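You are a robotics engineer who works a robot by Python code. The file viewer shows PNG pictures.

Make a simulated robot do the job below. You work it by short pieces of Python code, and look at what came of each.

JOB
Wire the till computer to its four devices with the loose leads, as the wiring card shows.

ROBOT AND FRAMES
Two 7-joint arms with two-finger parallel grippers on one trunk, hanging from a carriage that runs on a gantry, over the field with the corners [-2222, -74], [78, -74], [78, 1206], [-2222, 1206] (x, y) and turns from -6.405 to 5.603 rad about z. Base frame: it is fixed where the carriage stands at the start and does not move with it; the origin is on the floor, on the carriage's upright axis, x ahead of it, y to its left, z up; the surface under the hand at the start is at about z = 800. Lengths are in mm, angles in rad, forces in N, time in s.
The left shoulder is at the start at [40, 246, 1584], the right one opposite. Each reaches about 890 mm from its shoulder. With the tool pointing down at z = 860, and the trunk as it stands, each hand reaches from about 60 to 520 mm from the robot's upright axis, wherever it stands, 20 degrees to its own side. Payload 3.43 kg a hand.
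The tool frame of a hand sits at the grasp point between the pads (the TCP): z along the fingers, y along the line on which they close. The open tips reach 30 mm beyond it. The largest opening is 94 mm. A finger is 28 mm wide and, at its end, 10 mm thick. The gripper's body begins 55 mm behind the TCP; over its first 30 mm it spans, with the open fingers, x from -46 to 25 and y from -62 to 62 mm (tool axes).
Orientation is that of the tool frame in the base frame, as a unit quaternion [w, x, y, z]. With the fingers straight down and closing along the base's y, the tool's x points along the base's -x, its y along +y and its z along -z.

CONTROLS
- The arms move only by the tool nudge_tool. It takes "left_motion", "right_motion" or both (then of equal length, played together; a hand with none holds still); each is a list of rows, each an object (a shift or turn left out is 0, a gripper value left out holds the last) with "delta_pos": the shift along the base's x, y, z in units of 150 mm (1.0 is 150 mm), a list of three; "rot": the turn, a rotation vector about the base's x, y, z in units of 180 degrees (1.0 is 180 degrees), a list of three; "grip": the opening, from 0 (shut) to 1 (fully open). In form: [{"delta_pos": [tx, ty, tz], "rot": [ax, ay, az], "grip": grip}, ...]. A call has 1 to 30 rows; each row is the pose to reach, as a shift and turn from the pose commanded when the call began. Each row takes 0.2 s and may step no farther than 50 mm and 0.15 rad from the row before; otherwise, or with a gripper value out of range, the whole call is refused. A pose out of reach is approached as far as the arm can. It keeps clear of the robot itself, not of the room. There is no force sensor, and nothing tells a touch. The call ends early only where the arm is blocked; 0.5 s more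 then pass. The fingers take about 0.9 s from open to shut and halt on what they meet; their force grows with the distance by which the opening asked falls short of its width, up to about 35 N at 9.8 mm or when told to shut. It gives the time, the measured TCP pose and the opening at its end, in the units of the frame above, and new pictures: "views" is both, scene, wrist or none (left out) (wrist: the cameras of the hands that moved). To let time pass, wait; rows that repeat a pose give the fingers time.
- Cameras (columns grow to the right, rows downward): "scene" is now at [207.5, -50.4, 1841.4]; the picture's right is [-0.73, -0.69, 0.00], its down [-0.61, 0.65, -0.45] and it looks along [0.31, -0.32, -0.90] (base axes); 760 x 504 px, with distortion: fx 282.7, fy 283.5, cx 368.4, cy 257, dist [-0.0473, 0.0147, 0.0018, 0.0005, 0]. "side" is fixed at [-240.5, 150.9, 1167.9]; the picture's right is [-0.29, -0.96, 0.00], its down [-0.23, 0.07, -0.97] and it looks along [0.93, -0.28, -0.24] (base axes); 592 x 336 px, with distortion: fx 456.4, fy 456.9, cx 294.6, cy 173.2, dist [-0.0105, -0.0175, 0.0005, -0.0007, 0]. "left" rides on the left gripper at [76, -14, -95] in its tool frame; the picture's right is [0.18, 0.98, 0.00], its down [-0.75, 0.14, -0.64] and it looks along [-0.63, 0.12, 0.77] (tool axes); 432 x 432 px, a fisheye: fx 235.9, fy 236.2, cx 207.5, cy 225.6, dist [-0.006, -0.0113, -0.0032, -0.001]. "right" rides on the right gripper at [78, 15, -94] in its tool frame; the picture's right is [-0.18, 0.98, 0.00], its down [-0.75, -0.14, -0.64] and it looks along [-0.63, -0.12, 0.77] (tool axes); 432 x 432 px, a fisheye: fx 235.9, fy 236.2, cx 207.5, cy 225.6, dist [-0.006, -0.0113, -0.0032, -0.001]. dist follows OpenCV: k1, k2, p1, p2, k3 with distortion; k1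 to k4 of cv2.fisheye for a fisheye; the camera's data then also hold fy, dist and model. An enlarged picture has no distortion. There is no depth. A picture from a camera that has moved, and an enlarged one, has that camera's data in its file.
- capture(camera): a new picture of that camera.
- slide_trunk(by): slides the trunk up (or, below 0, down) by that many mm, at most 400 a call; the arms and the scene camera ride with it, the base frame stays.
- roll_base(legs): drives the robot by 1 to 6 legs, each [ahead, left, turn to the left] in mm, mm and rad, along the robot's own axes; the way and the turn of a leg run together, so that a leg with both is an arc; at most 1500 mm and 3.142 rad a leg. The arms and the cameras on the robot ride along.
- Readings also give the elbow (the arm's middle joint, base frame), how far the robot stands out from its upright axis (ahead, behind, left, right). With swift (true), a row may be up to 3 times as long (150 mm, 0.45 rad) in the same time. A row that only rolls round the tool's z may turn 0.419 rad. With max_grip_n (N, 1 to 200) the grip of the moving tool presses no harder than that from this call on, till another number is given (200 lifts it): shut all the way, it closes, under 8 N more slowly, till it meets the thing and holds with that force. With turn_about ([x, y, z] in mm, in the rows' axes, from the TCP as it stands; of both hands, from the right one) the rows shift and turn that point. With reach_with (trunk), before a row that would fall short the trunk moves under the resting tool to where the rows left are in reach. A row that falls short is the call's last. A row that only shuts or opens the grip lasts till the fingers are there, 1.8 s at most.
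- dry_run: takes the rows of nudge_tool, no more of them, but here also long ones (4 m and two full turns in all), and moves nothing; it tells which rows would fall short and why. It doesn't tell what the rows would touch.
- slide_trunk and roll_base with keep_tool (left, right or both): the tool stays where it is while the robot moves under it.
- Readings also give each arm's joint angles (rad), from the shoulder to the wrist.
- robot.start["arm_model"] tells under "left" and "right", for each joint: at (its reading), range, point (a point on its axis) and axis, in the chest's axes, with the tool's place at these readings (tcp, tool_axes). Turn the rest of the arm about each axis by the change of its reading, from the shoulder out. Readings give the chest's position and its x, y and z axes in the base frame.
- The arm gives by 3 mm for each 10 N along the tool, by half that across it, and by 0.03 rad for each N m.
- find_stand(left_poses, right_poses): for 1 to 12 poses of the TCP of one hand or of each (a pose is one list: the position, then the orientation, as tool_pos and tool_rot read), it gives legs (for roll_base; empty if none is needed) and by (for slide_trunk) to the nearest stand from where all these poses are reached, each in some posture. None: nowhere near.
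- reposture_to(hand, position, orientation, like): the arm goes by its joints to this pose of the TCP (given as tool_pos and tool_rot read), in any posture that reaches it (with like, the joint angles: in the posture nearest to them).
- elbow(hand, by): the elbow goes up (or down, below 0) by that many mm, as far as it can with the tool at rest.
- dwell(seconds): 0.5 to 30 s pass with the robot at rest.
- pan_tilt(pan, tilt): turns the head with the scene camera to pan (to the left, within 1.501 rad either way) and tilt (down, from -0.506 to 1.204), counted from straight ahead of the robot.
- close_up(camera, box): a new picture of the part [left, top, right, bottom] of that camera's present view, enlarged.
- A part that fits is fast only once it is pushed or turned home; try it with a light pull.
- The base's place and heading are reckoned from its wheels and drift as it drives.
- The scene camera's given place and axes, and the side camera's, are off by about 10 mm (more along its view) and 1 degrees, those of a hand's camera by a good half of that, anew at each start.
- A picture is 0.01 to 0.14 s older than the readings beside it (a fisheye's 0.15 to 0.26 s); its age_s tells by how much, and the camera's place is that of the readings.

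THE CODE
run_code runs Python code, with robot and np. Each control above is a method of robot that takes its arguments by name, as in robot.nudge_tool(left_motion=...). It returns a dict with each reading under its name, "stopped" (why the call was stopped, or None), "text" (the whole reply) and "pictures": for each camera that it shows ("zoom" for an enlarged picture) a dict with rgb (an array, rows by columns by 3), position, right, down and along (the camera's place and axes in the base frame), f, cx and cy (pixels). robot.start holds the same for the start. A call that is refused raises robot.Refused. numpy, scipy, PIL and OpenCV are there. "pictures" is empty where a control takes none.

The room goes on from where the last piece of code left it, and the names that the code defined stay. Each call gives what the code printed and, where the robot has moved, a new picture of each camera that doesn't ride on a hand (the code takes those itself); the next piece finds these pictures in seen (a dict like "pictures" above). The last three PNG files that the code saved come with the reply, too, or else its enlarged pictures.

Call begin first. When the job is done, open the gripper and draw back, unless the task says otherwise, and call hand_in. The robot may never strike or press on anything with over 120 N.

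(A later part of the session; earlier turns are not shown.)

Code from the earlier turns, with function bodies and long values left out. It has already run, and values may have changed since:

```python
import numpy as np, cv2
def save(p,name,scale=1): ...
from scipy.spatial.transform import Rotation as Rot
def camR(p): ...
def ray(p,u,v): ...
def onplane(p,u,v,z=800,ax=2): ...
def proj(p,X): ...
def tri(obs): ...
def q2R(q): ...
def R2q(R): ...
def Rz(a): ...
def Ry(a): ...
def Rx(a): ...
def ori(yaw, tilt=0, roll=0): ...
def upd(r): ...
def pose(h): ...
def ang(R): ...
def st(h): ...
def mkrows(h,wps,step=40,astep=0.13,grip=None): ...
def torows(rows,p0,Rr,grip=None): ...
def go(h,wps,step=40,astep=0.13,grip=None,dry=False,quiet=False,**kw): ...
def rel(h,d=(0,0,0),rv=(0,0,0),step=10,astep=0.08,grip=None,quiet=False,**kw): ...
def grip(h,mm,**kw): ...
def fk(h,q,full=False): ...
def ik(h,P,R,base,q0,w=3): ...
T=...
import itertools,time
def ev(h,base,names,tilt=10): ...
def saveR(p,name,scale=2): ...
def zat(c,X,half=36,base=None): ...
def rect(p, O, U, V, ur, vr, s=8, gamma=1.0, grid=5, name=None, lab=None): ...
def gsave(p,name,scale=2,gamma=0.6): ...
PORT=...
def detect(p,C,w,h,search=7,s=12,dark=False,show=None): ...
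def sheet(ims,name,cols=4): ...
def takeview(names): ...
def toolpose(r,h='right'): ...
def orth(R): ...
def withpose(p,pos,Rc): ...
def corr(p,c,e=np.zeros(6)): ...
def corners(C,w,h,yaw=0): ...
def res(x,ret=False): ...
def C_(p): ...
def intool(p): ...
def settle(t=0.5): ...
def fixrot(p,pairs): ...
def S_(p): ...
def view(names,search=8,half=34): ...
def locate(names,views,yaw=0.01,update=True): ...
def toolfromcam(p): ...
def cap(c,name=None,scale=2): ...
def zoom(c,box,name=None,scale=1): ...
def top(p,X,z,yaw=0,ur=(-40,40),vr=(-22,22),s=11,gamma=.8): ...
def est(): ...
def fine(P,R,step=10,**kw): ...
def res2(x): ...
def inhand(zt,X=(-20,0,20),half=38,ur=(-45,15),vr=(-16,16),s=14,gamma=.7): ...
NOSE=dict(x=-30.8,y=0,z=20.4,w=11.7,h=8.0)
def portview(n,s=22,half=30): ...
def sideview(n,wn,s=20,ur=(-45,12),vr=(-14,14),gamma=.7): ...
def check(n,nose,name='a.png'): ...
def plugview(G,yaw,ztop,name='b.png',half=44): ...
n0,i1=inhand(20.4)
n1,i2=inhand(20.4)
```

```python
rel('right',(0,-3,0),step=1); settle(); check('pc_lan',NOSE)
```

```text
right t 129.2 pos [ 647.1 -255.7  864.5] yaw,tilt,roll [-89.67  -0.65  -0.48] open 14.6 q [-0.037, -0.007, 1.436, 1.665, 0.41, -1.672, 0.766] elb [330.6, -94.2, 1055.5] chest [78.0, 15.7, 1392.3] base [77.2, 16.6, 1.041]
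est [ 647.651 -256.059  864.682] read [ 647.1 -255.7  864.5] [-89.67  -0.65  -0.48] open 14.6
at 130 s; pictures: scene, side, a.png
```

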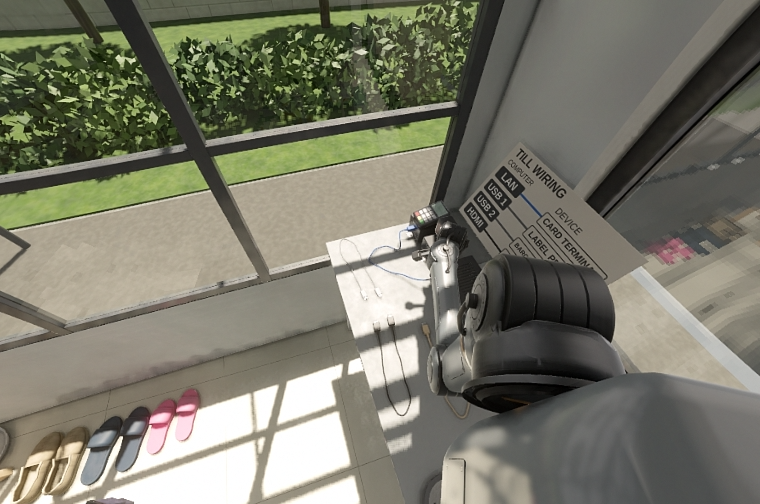

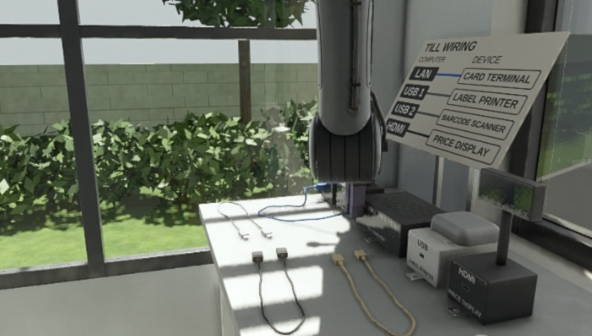

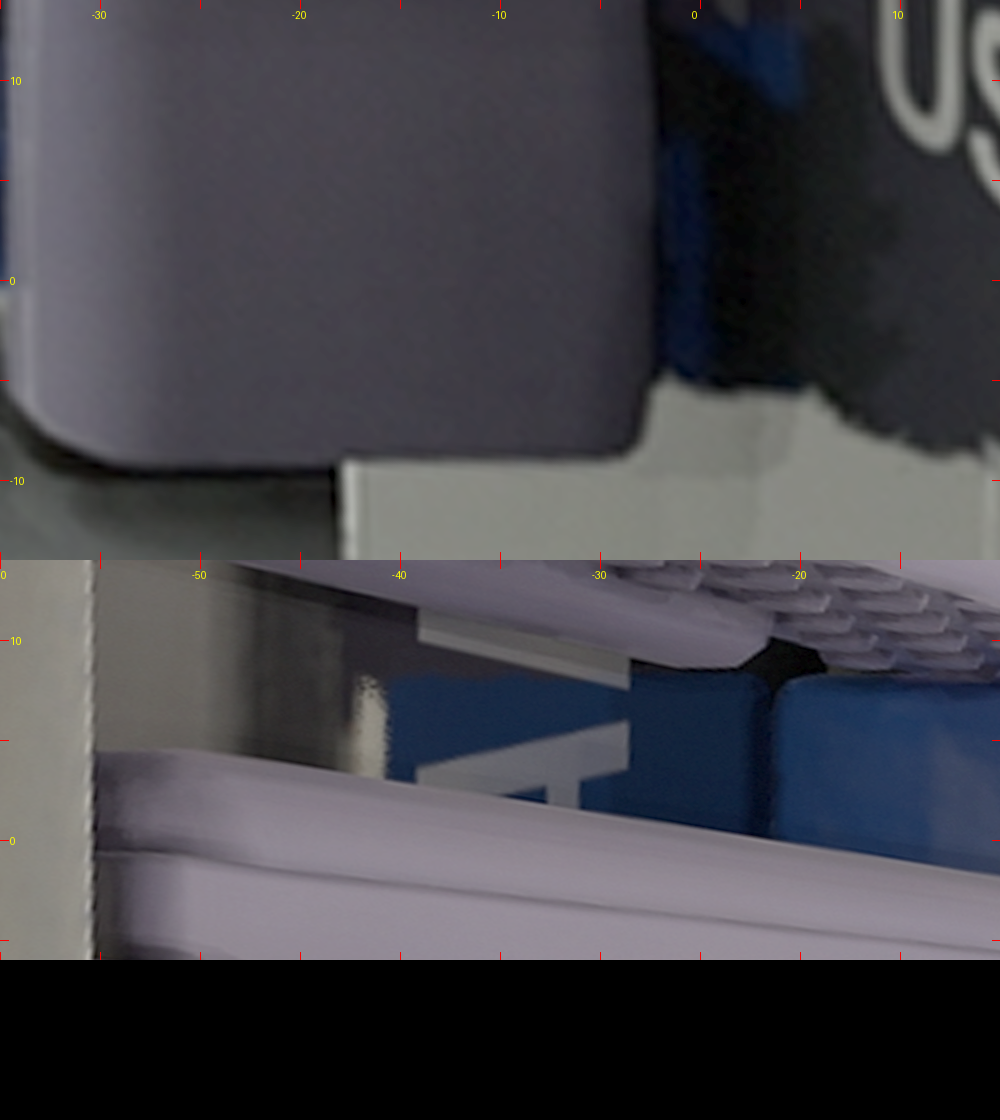

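```python
rel('right',(0,8,0),step=1.5); settle(); check('pc_lan',NOSE)
rel('right',(0,-2.2,0),step=1.5,quiet=True)
grip('right',34); settle(0.5)
rel('right',(0,4,25),step=6,quiet=True)
rel('right',(0,60,25),step=15); settle()
zs,I=sideview('pc_lan',11.7,ur=(-45,15),s=16); I.save('c.png')
T.update({'pc':((560,-255,864),-90),'prn':((398,-255,864),-90),'disp':((275,-255,864),-90),'blk':((560,-15,830),0),'be':((510,-205,830),0),'pch':((560,-150,950),-90),'dh':((300,-150,950),-45)})
res_=[]
for bx,by,hd,cz in itertools.product([-60,20,78],[15,130],[0,30],[1460,1530]):
    o=ev('right',(bx,by,hd,cz),['pc','prn','disp','blk','be'],tilt=0)
    res_.append((min(x[4] for x in o)-max(x[1] for x in o)/20,bx,by,hd,cz,o))
res_.sort(key=lambda x:-x[0])
for s_,bx,by,hd,cz,o in res_[:5]:
    print(round(s_,2),bx,by,hd,cz)
    for n,e,q,el,m in o: print('   ',n,round(e,1),q.round(2),el.round(0))
```

```text
right t 131.1 pos [ 647.1 -255.4  864.2] yaw,tilt,roll [-89.84   0.08  -0.24] open 14.6 q [-0.044, -0.016, 1.417, 1.672, 0.419, -1.663, 0.78] elb [327.4, -96.0, 1054.3] chest [77.7, 13.9, 1394.5] base [77.2, 16.5, 1.041]
est [ 647.637 -255.533  863.844] read [ 647.1 -255.4  864.1] [-89.84   0.24  -0.24] open 14.6
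right t 133.0 pos [ 647.  -255.5  864.1] yaw,tilt,roll [-90.     0.24  -0.24] open 33.7 q [-0.044, -0.012, 1.419, 1.67, 0.419, -1.663, 0.778] elb [328.7, -95.8, 1052.9] chest [77.5, 14.7, 1393.9] base [77.2, 16.6, 1.041]
right t 136.4 pos [ 647.3 -190.6  912.8] yaw,tilt,roll [-89.68   0.32  -0.33] open 33.7 q [-0.126, -0.054, 1.21, 1.881, 0.414, -1.808, 1.004] elb [304.5, -107.2, 1055.0] chest [77.5, 14.9, 1394.1] base [77.2, 16.7, 1.041]
0.44 78 130 0 1530
    pc 0.0 [ 0.32  0.21  0.15  0.81 -0.35 -1.14  1.68] [ 252. -191. 1226.]
    prn 0.0 [-0.19  0.15  0.32  1.39 -0.59 -1.2   1.84] [  86. -178. 1197.]
    disp 0.0 [-0.51  0.14  0.37  1.62 -0.66 -1.08  1.9 ] [ -19. -174. 1224.]
    blk 0.0 [ 0.5   0.04 -0.55  0.56 -0.48 -0.92  0.87] [ 303. -115. 1245.]
    be 0.0 [ 0.29  0.38 -0.35  0.84 -0.72 -0.86  0.85] [ 237. -231. 1233.]
0.4 -60 130 30 1530
    pc 0.0 [ 0.34  0.41  0.85  0.55  0.02 -1.08  1.15] [ 281. -138. 1253.]
    prn 0.0 [-0.18  0.13  0.93  1.25 -0.62 -1.18  1.76] [  99. -144. 1200.]
    disp 0.0 [-0.47 -0.    0.92  1.49 -0.8  -1.05  1.96] [  -8. -152. 1219.]
    blk 0.0 [ 0.41  0.25  0.23  0.53 -0.24 -0.98  0.41] [ 281.  -63. 1243.]
    be 0.0 [ 0.13  0.44  0.47  0.68 -0.56 -0.93  0.43] [ 233. -167. 1236.]
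0.38 20 15 30 1530
    pc 0.0 [ 0.    0.14  0.65  1.17 -0.35 -1.23  1.77] [ 233. -223. 1197.]
    prn 0.0 [-0.43 -0.    0.6   1.58 -0.6  -1.14  2.1 ] [  84. -253. 1212.]
    disp 0.0 [-0.77 -0.02  0.41  1.75 -0.49 -0.96  2.19] [  -6. -292. 1268.]
    blk 0.0 [ 0.34  0.29 -0.35  0.78 -0.65 -0.91  1.32] [ 339. -186. 1231.]
    be 0.0 [-0.1   0.47  0.02  1.12 -0.77 -0.86  1.19] [ 255. -311. 1227.]
0.36 78 15 0 1460
    pc 0.0 [ 0.18  0.04  0.06  1.26 -0.25 -1.44  1.75] [ 208. -248. 1132.]
    prn 0.0 [-0.31 -0.01  0.11  1.76 -0.19 -1.45  1.66] [  45. -231. 1128.]
    disp 0.0 [-0.64  0.07  0.12  1.97 -0.51 -1.3   2.01] [ -60. -259. 1171.]
    blk 0.0 [ 0.56 -0.04 -0.72  0.72 -0.74 -1.07  1.32] [ 317. -198. 1186.]
    be 0.0 [ 0.17  0.22 -0.23  1.23 -0.85 -1.23  1.02] [ 203. -298. 1138.]
0.35 20 130 30 1530
    pc 0.0 [ 0.02  0.27  0.87  0.99 -0.43 -1.18  1.61] [ 257. -148. 1210.]
    prn 0.0 [-0.36  0.03  0.95  1.42 -0.75 -1.12  1.89] [ 108. -145. 1207.]
    disp 0.0 [-0.69 -0.05  0.82  1.59 -0.77 -0.9   2.03] [   8. -167. 1254.]
    blk 0.0 [ 0.14  0.4  -0.1   0.93 -0.71 -0.91  1.17] [ 308. -138. 1225.]
    be 0.0 [-0.17  0.43  0.4   1.02 -0.76 -0.87  0.78] [ 233. -206. 1226.]
at 137 s; pictures: scene, side, a.png, c.png
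```

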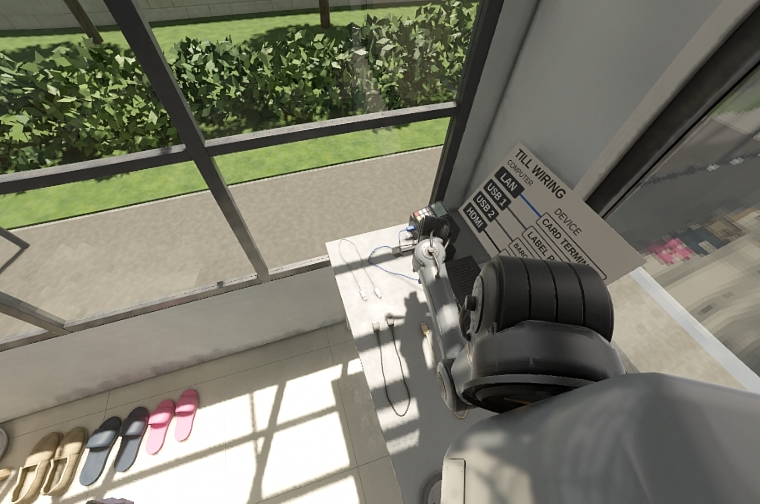

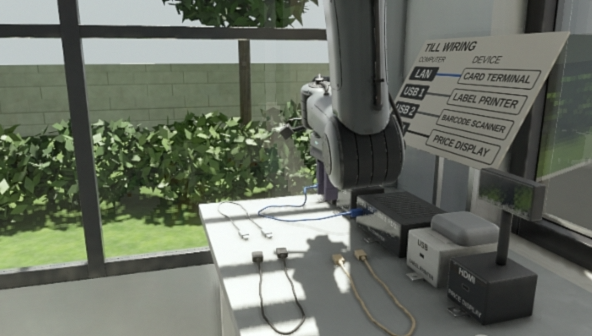

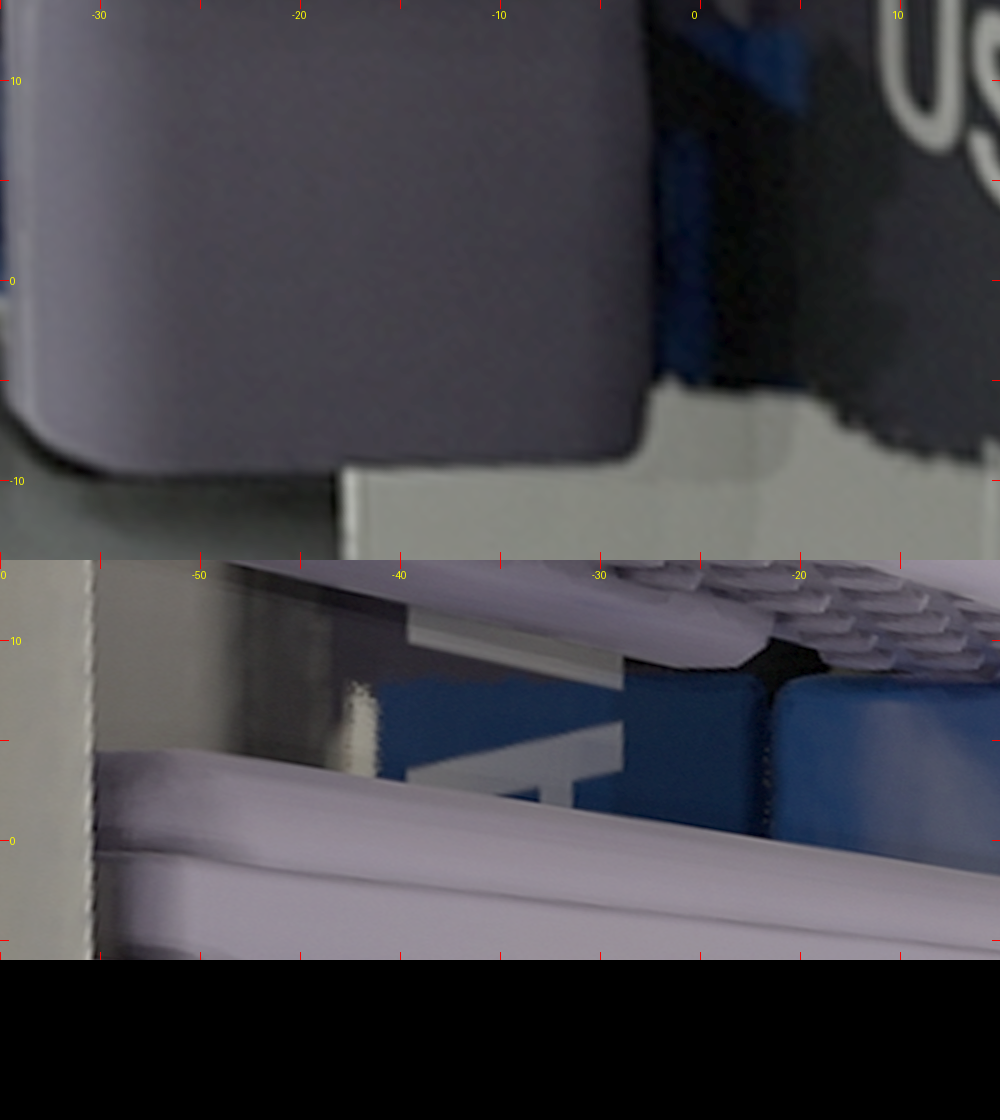

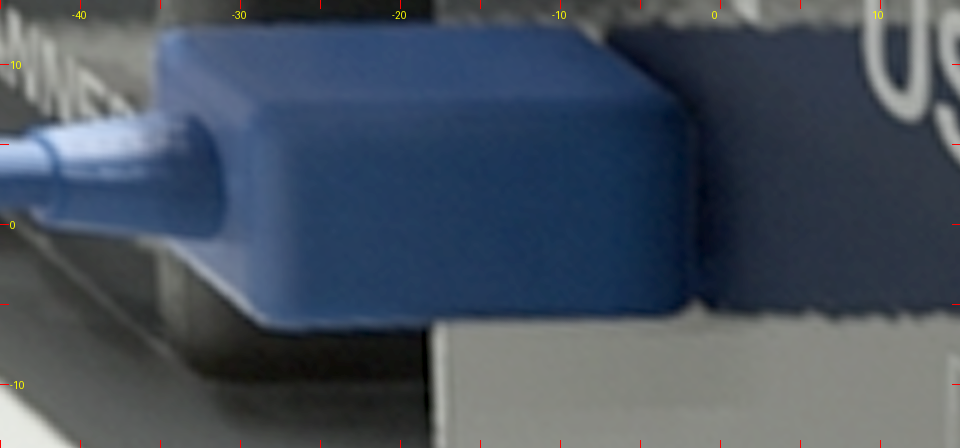

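```python
go('right',[((590,-150,940),ori(-90))],step=25)
upd(robot.slide_trunk(by=105,keep_tool='right')); st('right')
r=upd(robot.roll_base(legs=[[115*np.sin(1.041),115*np.cos(1.041),0],[0,0,-1.041]],keep_tool='right')); st('right'); st('left')
upd(robot.pan_tilt(pan=-0.6,tilt=1.1));
```

```text
right t 138.1 pos [ 590.  -150.9  941.4] yaw,tilt,roll [-89.84  -0.24  -0.08] open 33.7 q [-0.239, -0.204, 1.087, 2.135, 0.424, -1.869, 1.114] elb [243.2, -108.8, 1062.2] chest [77.7, 14.7, 1394.1] base [77.2, 16.6, 1.041]
right t 139.3 pos [ 589.9 -150.9  940.2] yaw,tilt,roll [-89.84  -0.32  -0.16] open 33.7 q [-0.202, -0.236, 1.107, 2.042, 0.443, -1.761, 1.059] elb [240.9, -96.7, 1099.4] chest [77.0, 14.9, 1430.9] base [77.2, 16.6, 1.041]
right t 150.8 pos [ 593.5 -144.6  941. ] yaw,tilt,roll [-89.27  -0.08   0.24] open 33.7 q [0.241, 0.038, 0.007, 1.475, 0.264, -1.717, 1.299] elb [233.8, -126.2, 1107.1] chest [78.5, 129.9, 1431.1] base [80.5, 133.2, 0.021]
left t 150.8 pos [ 674.3  265.7 1022.2] yaw,tilt,roll [ 0.92  0.11 -0.  ] open 93.7 q [0.574, -0.12, -0.164, 1.201, -0.051, -1.785, 0.253] elb [322.0, 335.5, 1163.8] chest [78.5, 129.9, 1431.1] base [80.5, 133.2, 0.021]
at 152 s; pictures: scene, side
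```

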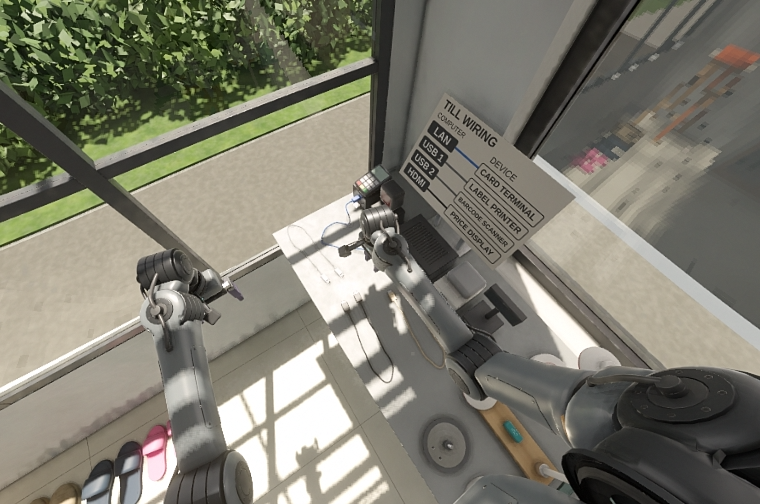

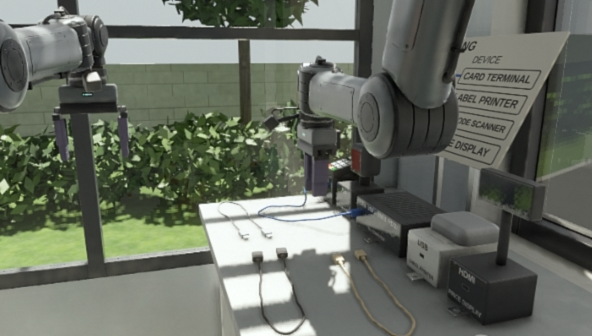

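```python
r=upd(robot.slide_trunk(by=65,keep_tool='right')); print(r['text'][:200]); st('right')
grip('right',94)
PORT['prn']=[np.array([400,-275.4,838.8]),13.92,6.32]; PORT['disp']=[np.array([275,-275.4,838.8]),15.9,6.33]
go('right',[((560,-190,890),ori(-90,10))],step=25); settle(); u0=view(['pc_usb1','pc_usb2','pc_hdmi'])
go('right',[((400,-170,885),ori(-90,25))],step=25); settle(); cap('right','a.png')
b=C_(cap('right')); z_=C_(zat('right',PORT['prn'][0],60,b)); rect(z_,PORT['prn'][0],(1,0,0),(0,0,1),(-40,40),(-30,30),s=10,gamma=.7).save('b.png')
```

```text
time: 153.9
left_tool_pos: [675.7, 265.8, 1087.4]
left_tool_rot: [0.001, -0.008, 1.0, 0.0]
left_opening: 93.7
left_joint angles: [0.574, -0.122, -0.157, 1.203, -0.072, -1.789, 0.267]
left_elbow: [323.
right t 153.9 pos [ 592.  -145.   940.7] yaw,tilt,roll [-89.27  -0.08   0.24] open 33.7 q [0.248, 0.002, 0.052, 1.292, 0.23, -1.534, 1.293] elb [235.4, -115.9, 1173.1] chest [77.5, 129.9, 1494.0] base [80.5, 133.2, 0.021]
right t 155.0 pos [ 592.3 -144.5  941.1] yaw,tilt,roll [-89.27  -0.08   0.24] open 93.8 q [0.246, 0.002, 0.052, 1.293, 0.232, -1.536, 1.292] elb [235.4, -115.9, 1173.1] chest [77.5, 129.9, 1494.1] base [80.5, 133.2, 0.021]
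right t 156.3 pos [ 560.3 -191.2  889.2] yaw,tilt,roll [-90.25   9.98  -0.06] open 93.8 q [0.176, 0.11, -0.077, 1.223, 0.298, -1.398, 1.349] elb [210.2, -149.0, 1167.8] chest [77.5, 129.9, 1494.1] base [80.5, 133.2, 0.021]
   pc_usb1 [ 601.888 -275.379  839.407] w,h [13.9  6.3] weak 0.81 rough 0.015
   pc_usb2 [ 556.002 -275.379  839.296] w,h [13.82  6.28] weak 1.3 rough 0.042
   pc_hdmi [ 510.185 -275.379  839.281] w,h [15.83  6.27] weak 1.27 rough 0.047
   cam-read [0.097 0.149 0.671] [-0.005 -0.061  0.141]
right t 158.6 pos [ 399.9 -168.8  886.4] yaw,tilt,roll [-89.76  24.99  -0.05] open 93.8 q [-0.096, 0.469, -0.702, 1.62, 0.696, -1.529, 1.627] elb [117.8, -249.5, 1179.5] chest [77.5, 129.9, 1494.0] base [80.5, 133.2, 0.021]
at 159 s; pictures: scene, side, a.png, b.png
```

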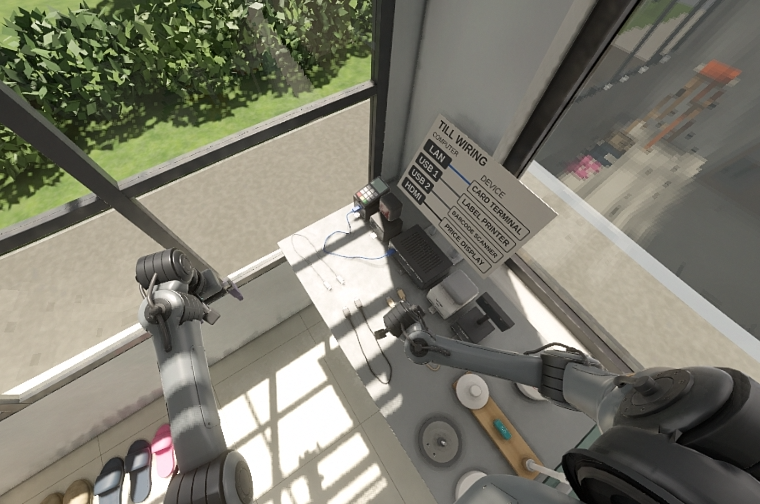

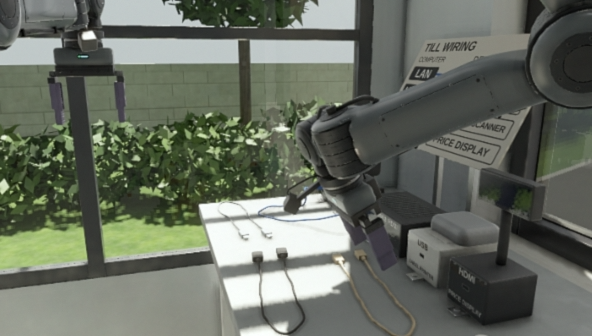

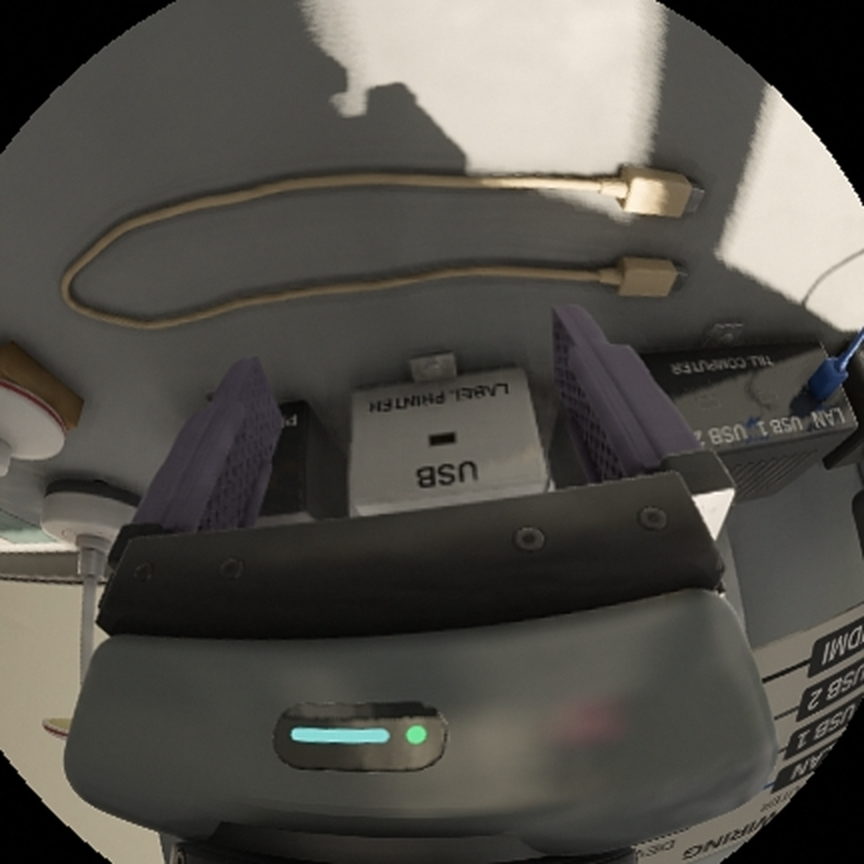

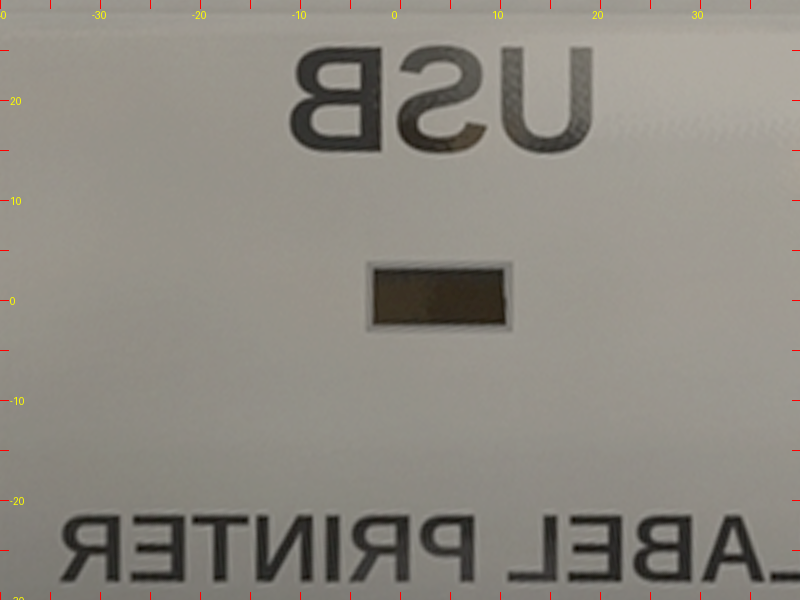

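```python
PORT['prn'][0]=np.array([404,-275.4,839.1])
go('right',[((290,-140,900),ori(-90,35))],step=25); settle(); w2=C_(cap('right','a.png'))
u1=view(['disp'],search=16); u1['d']['disp']['vis'].save('b.png')
zs=S_(zoom('side',[395,160,560,330])); gsave(zs,'c.png',1.7,.7)
```

```text
right t 160.5 pos [ 289.7 -139.7  898.3] yaw,tilt,roll [-89.7   35.23   0.41] open 93.8 q [0.173, 0.702, -1.484, 1.778, 0.815, -1.773, 2.159] elb [173.6, -306.8, 1218.8] chest [77.5, 129.8, 1494.1] base [80.5, 133.2, 0.021]
   disp [ 283.337 -275.4    838.26 ] w,h [15.85  6.27] weak 1.04 rough 0.026
   cam-read [ 0.312 -0.478  0.346] [-0.033 -0.007 -0.123]
at 161 s; pictures: scene, side, a.png, b.png, c.png
```

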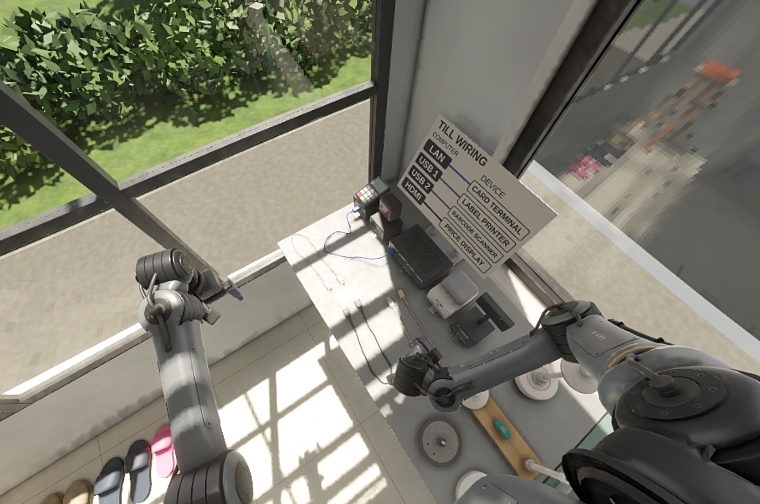

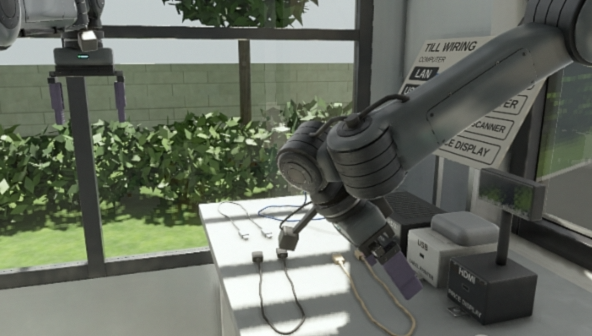

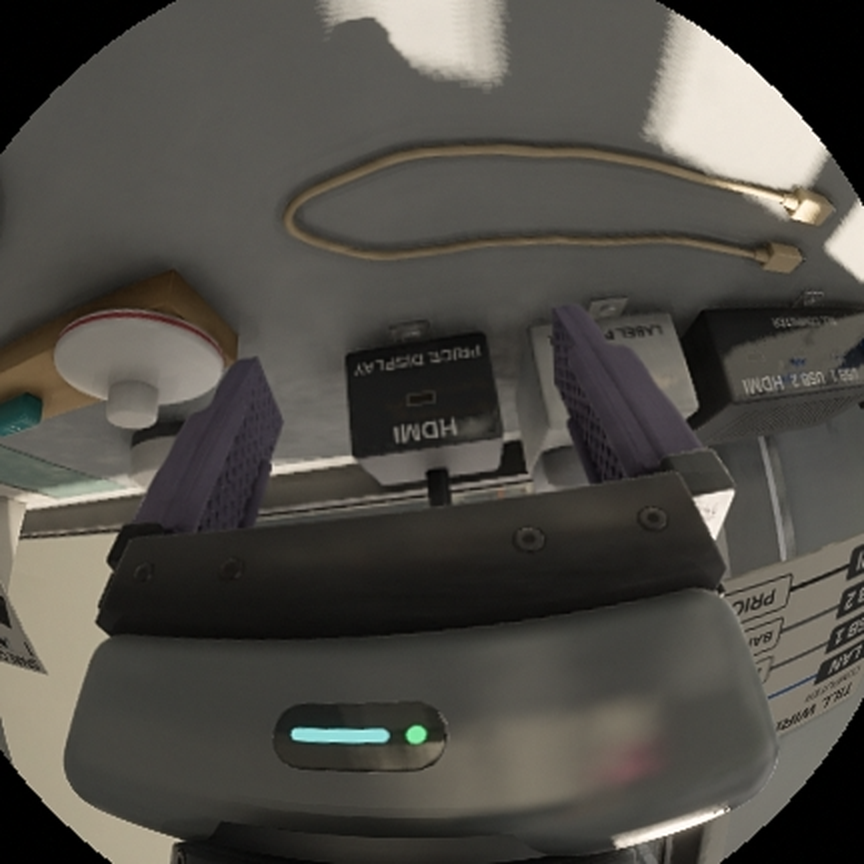

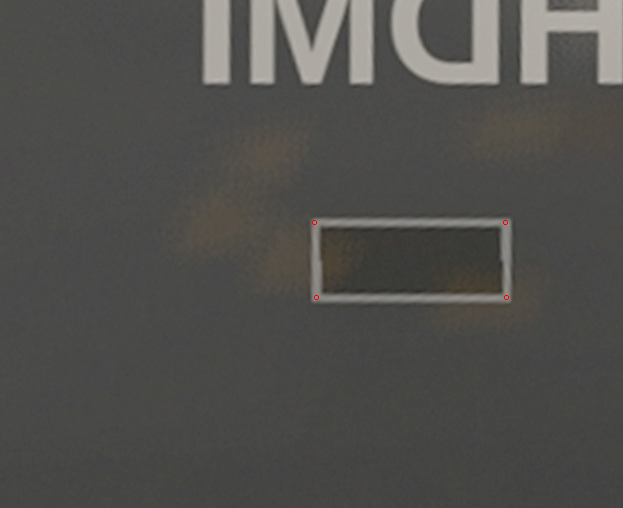

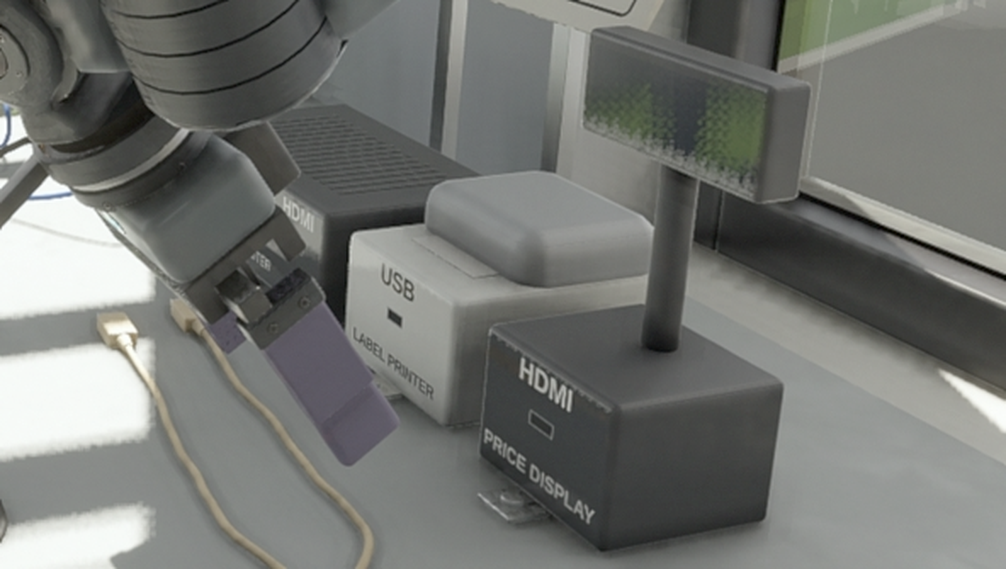

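```python
PORT['disp'][0]=np.array([283.3,-275.6,838.5])
o=onplane(zs,541/1.7,425/1.7,283.3,0); print('port',o)
print('pole base',onplane(zs,661/1.7,344/1.7,283.3,0)-o,'head front mid bottom',onplane(zs,668/1.7,163/1.7,283.3,0)-o,'top',onplane(zs,673/1.7,60/1.7,283.3,0)-o)
o=onplane(zs,395/1.7,318/1.7,404,0); print('port',o,'lid front top',onplane(zs,480/1.7,205/1.7,404,0)-o)
grip('right',34)
go('right',[((420,-140,900),ori(-70,10)),((470,-175,885),ori(-30,0)),((500,-205,872),ori(0,0))],step=30); settle()
G=np.array([503,-208,830.]); plugview(G,0,808.5); cap('right','a.png');
```

```text
port [ 283.3   -275.218  838.36 ]
pole base [  0.    -60.899  31.751] head front mid bottom [  0.    -52.699 119.555] top [  0.    -48.812 166.906]
port [ 404.    -275.059  838.691] lid front top [  0.    -46.001  58.274]
right t 162.1 pos [ 289.6 -139.5  898.3] yaw,tilt,roll [-89.57  35.15   0.29] open 33.7 q [0.171, 0.702, -1.478, 1.778, 0.817, -1.773, 2.155] elb [173.4, -309.8, 1218.1] chest [77.5, 129.9, 1494.1] base [80.5, 133.2, 0.021]
right t 165.9 pos [ 499.7 -205.   872. ] yaw,tilt,roll [-0.   -0.11  0.11] open 33.7 q [0.028, 0.103, 0.239, 1.335, -0.49, -1.367, 0.255] elb [165.9, -156.1, 1159.0] chest [77.0, 130.5, 1494.8] base [80.5, 133.2, 0.021]
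est [ 499.962 -205.961  871.836]
at 166 s; pictures: scene, side, b.png, a.png
```

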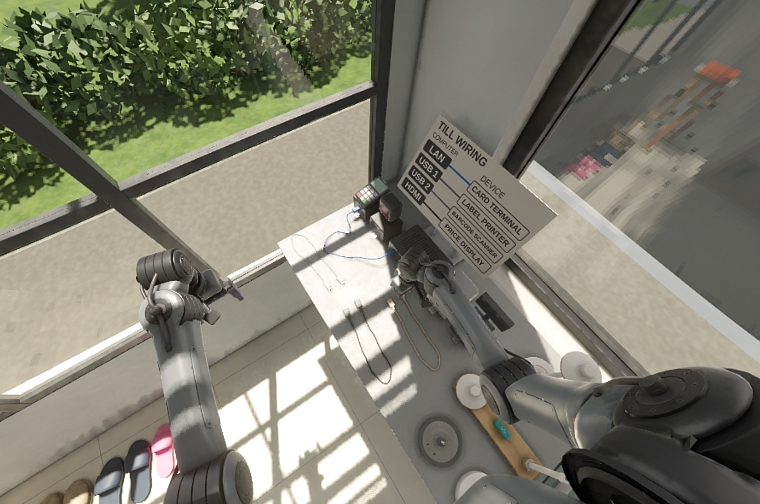

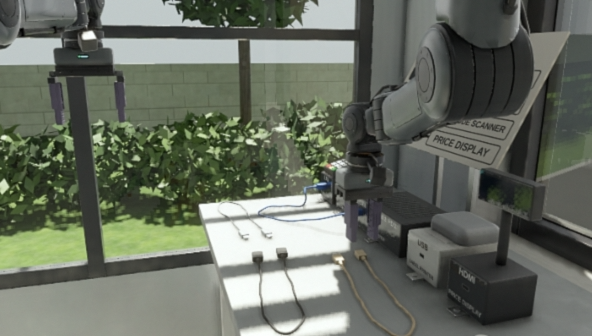

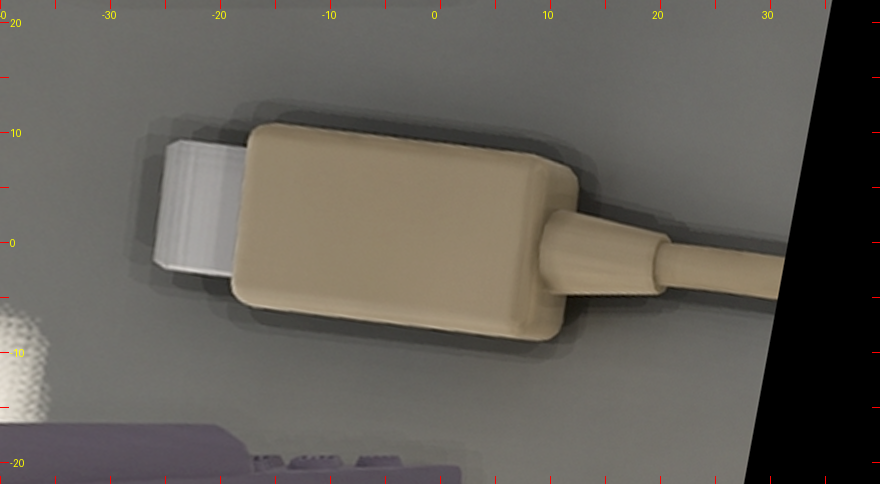

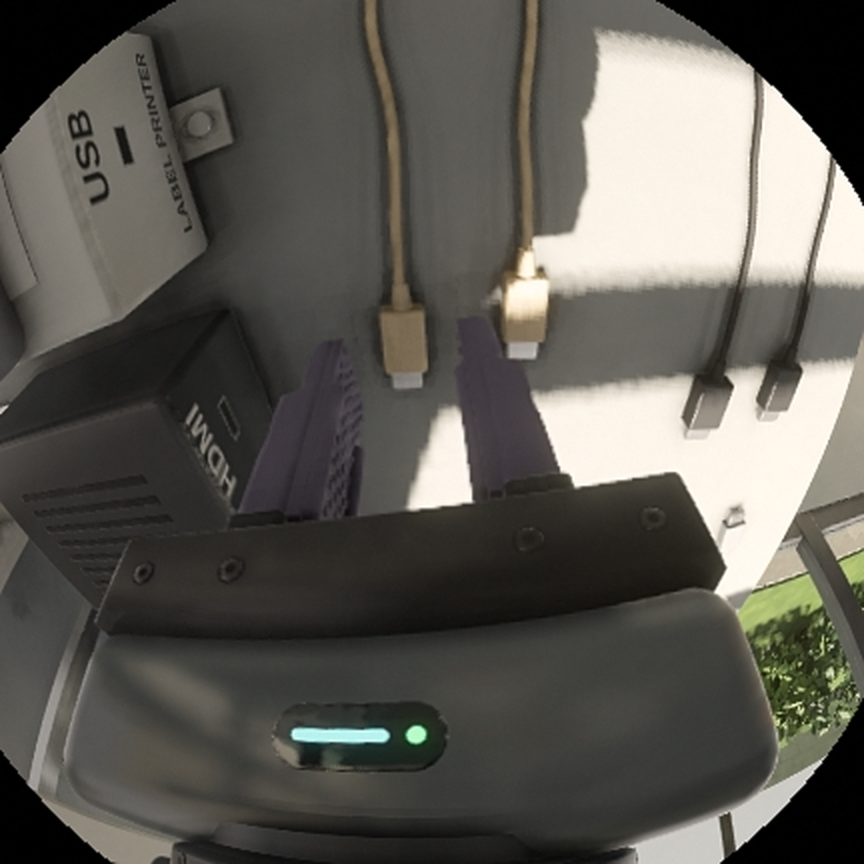

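```python
def wrap(a): return (a+180)%360-180
def descend(G,yaw,ztop,zstop=834.3):
    e=est(); d=G-e[0]; Rg=ori(yaw); rv=np.degrees(Rot.from_matrix(Rg@e[1].T).as_rotvec())
    rel('right',(d[0],d[1],855-e[0][2]),rv,step=8,quiet=True); z1=est()[0][2]
    zt=(z1+855)/2
    rel('right',(0,0,zstop-zt),step=6); settle(); print('z mid',z1); return plugview(G,yaw,ztop)
G=np.array([501.8,-208.35,830.]); descend(G,-6.3,808.6);
```

```text
right t 168.8 pos [ 501.4 -208.4  833.7] yaw,tilt,roll [-6.19  0.13 -0.22] open 33.7 q [0.061, 0.134, 0.173, 1.185, -0.377, -1.244, 0.302] elb [172.4, -164.4, 1163.3] chest [77.0, 130.5, 1494.8] base [80.5, 133.2, 0.021]
z mid 855.7041304551433
est [ 501.891 -208.811  834.474]
at 169 s; pictures: scene, side, b.png
```

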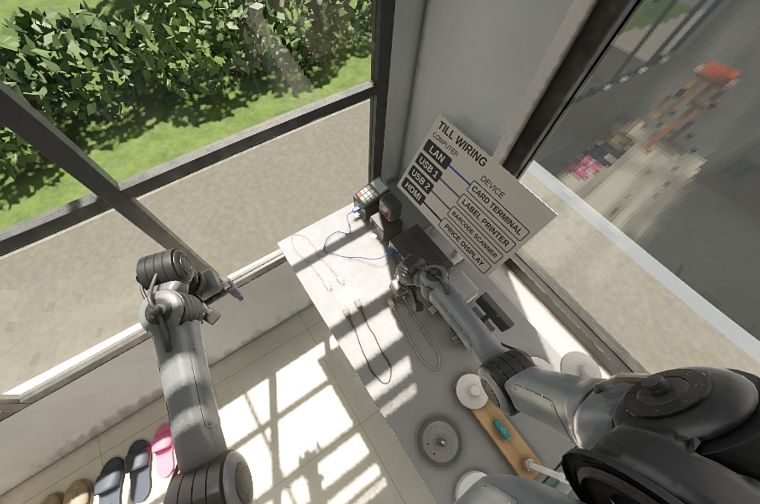

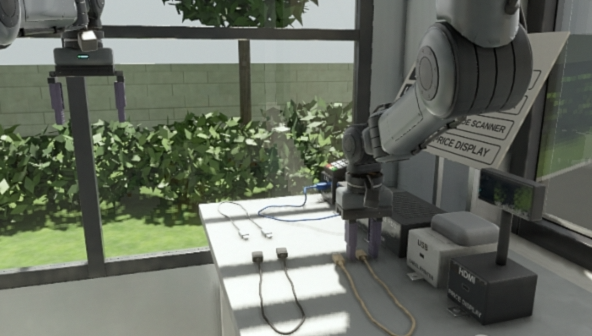

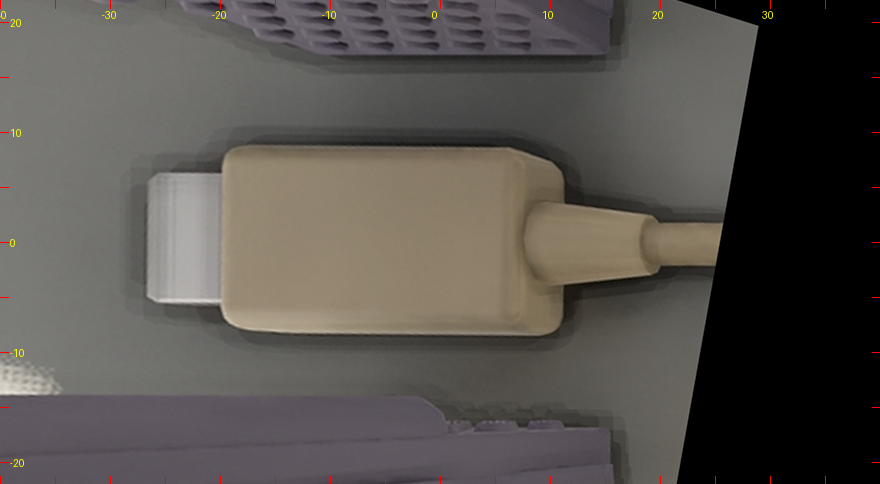

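```python
rel('right',(0,0,-4.3),step=2.5,quiet=True); grip('right',0); settle(); print(est()[0])
NU=dict(x=-27,y=0,z=23.8,w=12.0,h=4.5)
n0,i1=inhand(NU['z'])
rel('right',(0,0,45),step=9,quiet=True)
go('right',[((470,-190,915),ori(-35)),((430,-185,915),ori(-75))],step=15,astep=0.08); settle()
n1,i2=inhand(NU['z']); sheet([i1,i2],'b.png',1); cap('right','a.png');
```

```text
right t 170.8 pos [ 500.6 -208.3  830.1] yaw,tilt,roll [-6.3   0.13 -0.22] open 15.8 q [0.066, 0.138, 0.166, 1.164, -0.368, -1.23, 0.3] elb [174.2, -165.5, 1162.2] chest [77.0, 130.5, 1494.8] base [80.5, 133.2, 0.021]
[ 501.225 -208.02   830.363]
right t 176.1 pos [ 432.  -183.5  913. ] yaw,tilt,roll [-74.89  -0.14   0.18] open 15.8 q [-0.208, -0.059, 0.215, 1.723, 0.127, -1.506, 0.972] elb [82.4, -101.3, 1160.7] chest [77.0, 130.5, 1494.8] base [80.5, 133.2, 0.021]
at 177 s; pictures: scene, side, b.png, a.png
```

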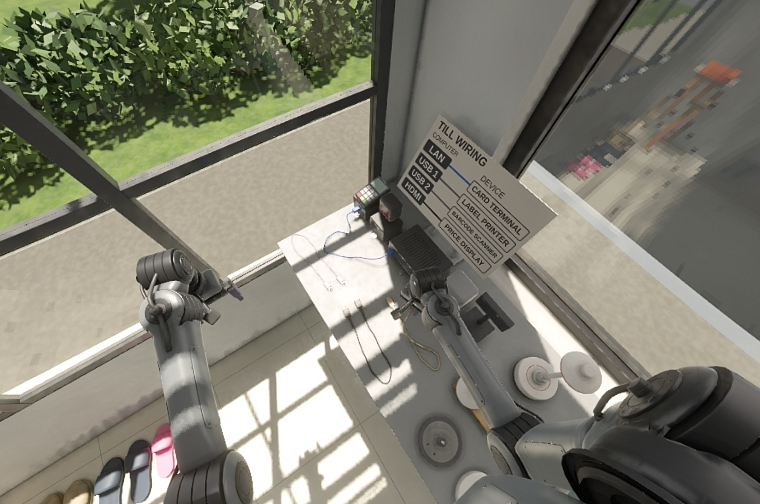

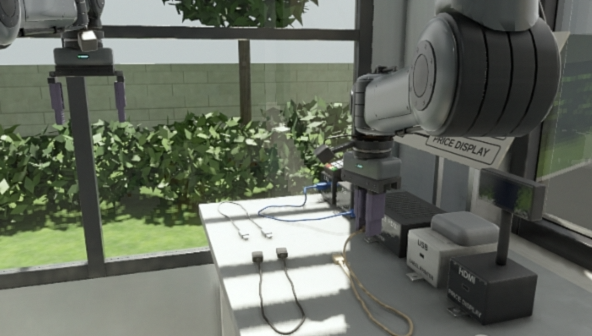

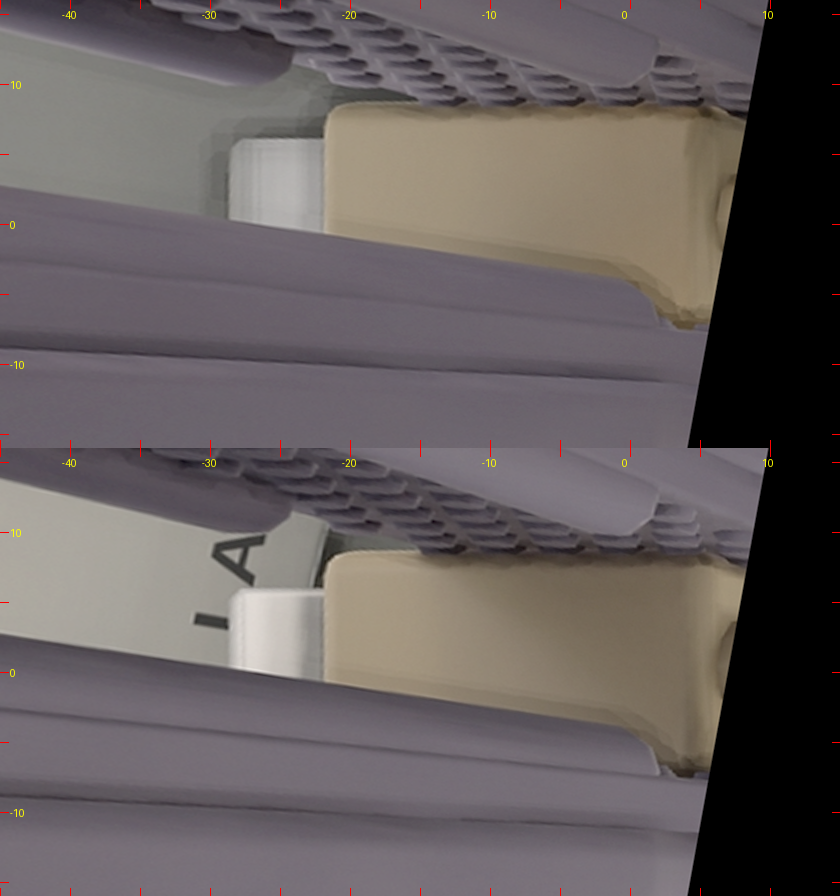

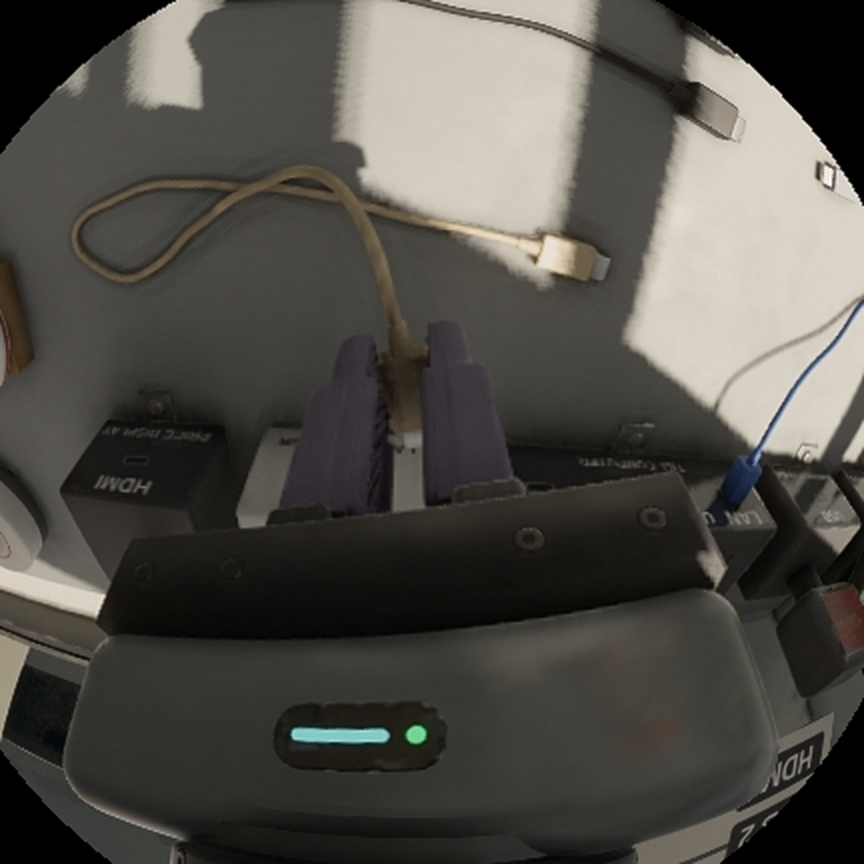

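```python
NU['x']=-28.6
go('right',[((408,-205,885),ori(-90)),((404,-220,866),ori(-90))],step=15,astep=0.08); settle()
fine((404,-235,865.1),ori(-90)); cap('right','c.png'); check('prn',NU)
```

```text
right t 178.3 pos [ 401.6 -220.6  866. ] yaw,tilt,roll [-90.16  -0.08  -0.08] open 15.8 q [-0.201, -0.119, 0.365, 1.6, 0.185, -1.372, 1.025] elb [84.0, -87.5, 1157.3] chest [77.0, 130.5, 1494.8] base [80.5, 133.2, 0.021]
at [ 404.415 -234.022  865.525] [-90.1    0.31   0.24] err [0.415 0.978 0.425] open 15.8
est [ 404.415 -234.022  865.525] read [ 404.  -234.2  865.9] [-90.16   0.24   0.24] open 15.8
at 180 s; pictures: scene, side, c.png, a.png
```

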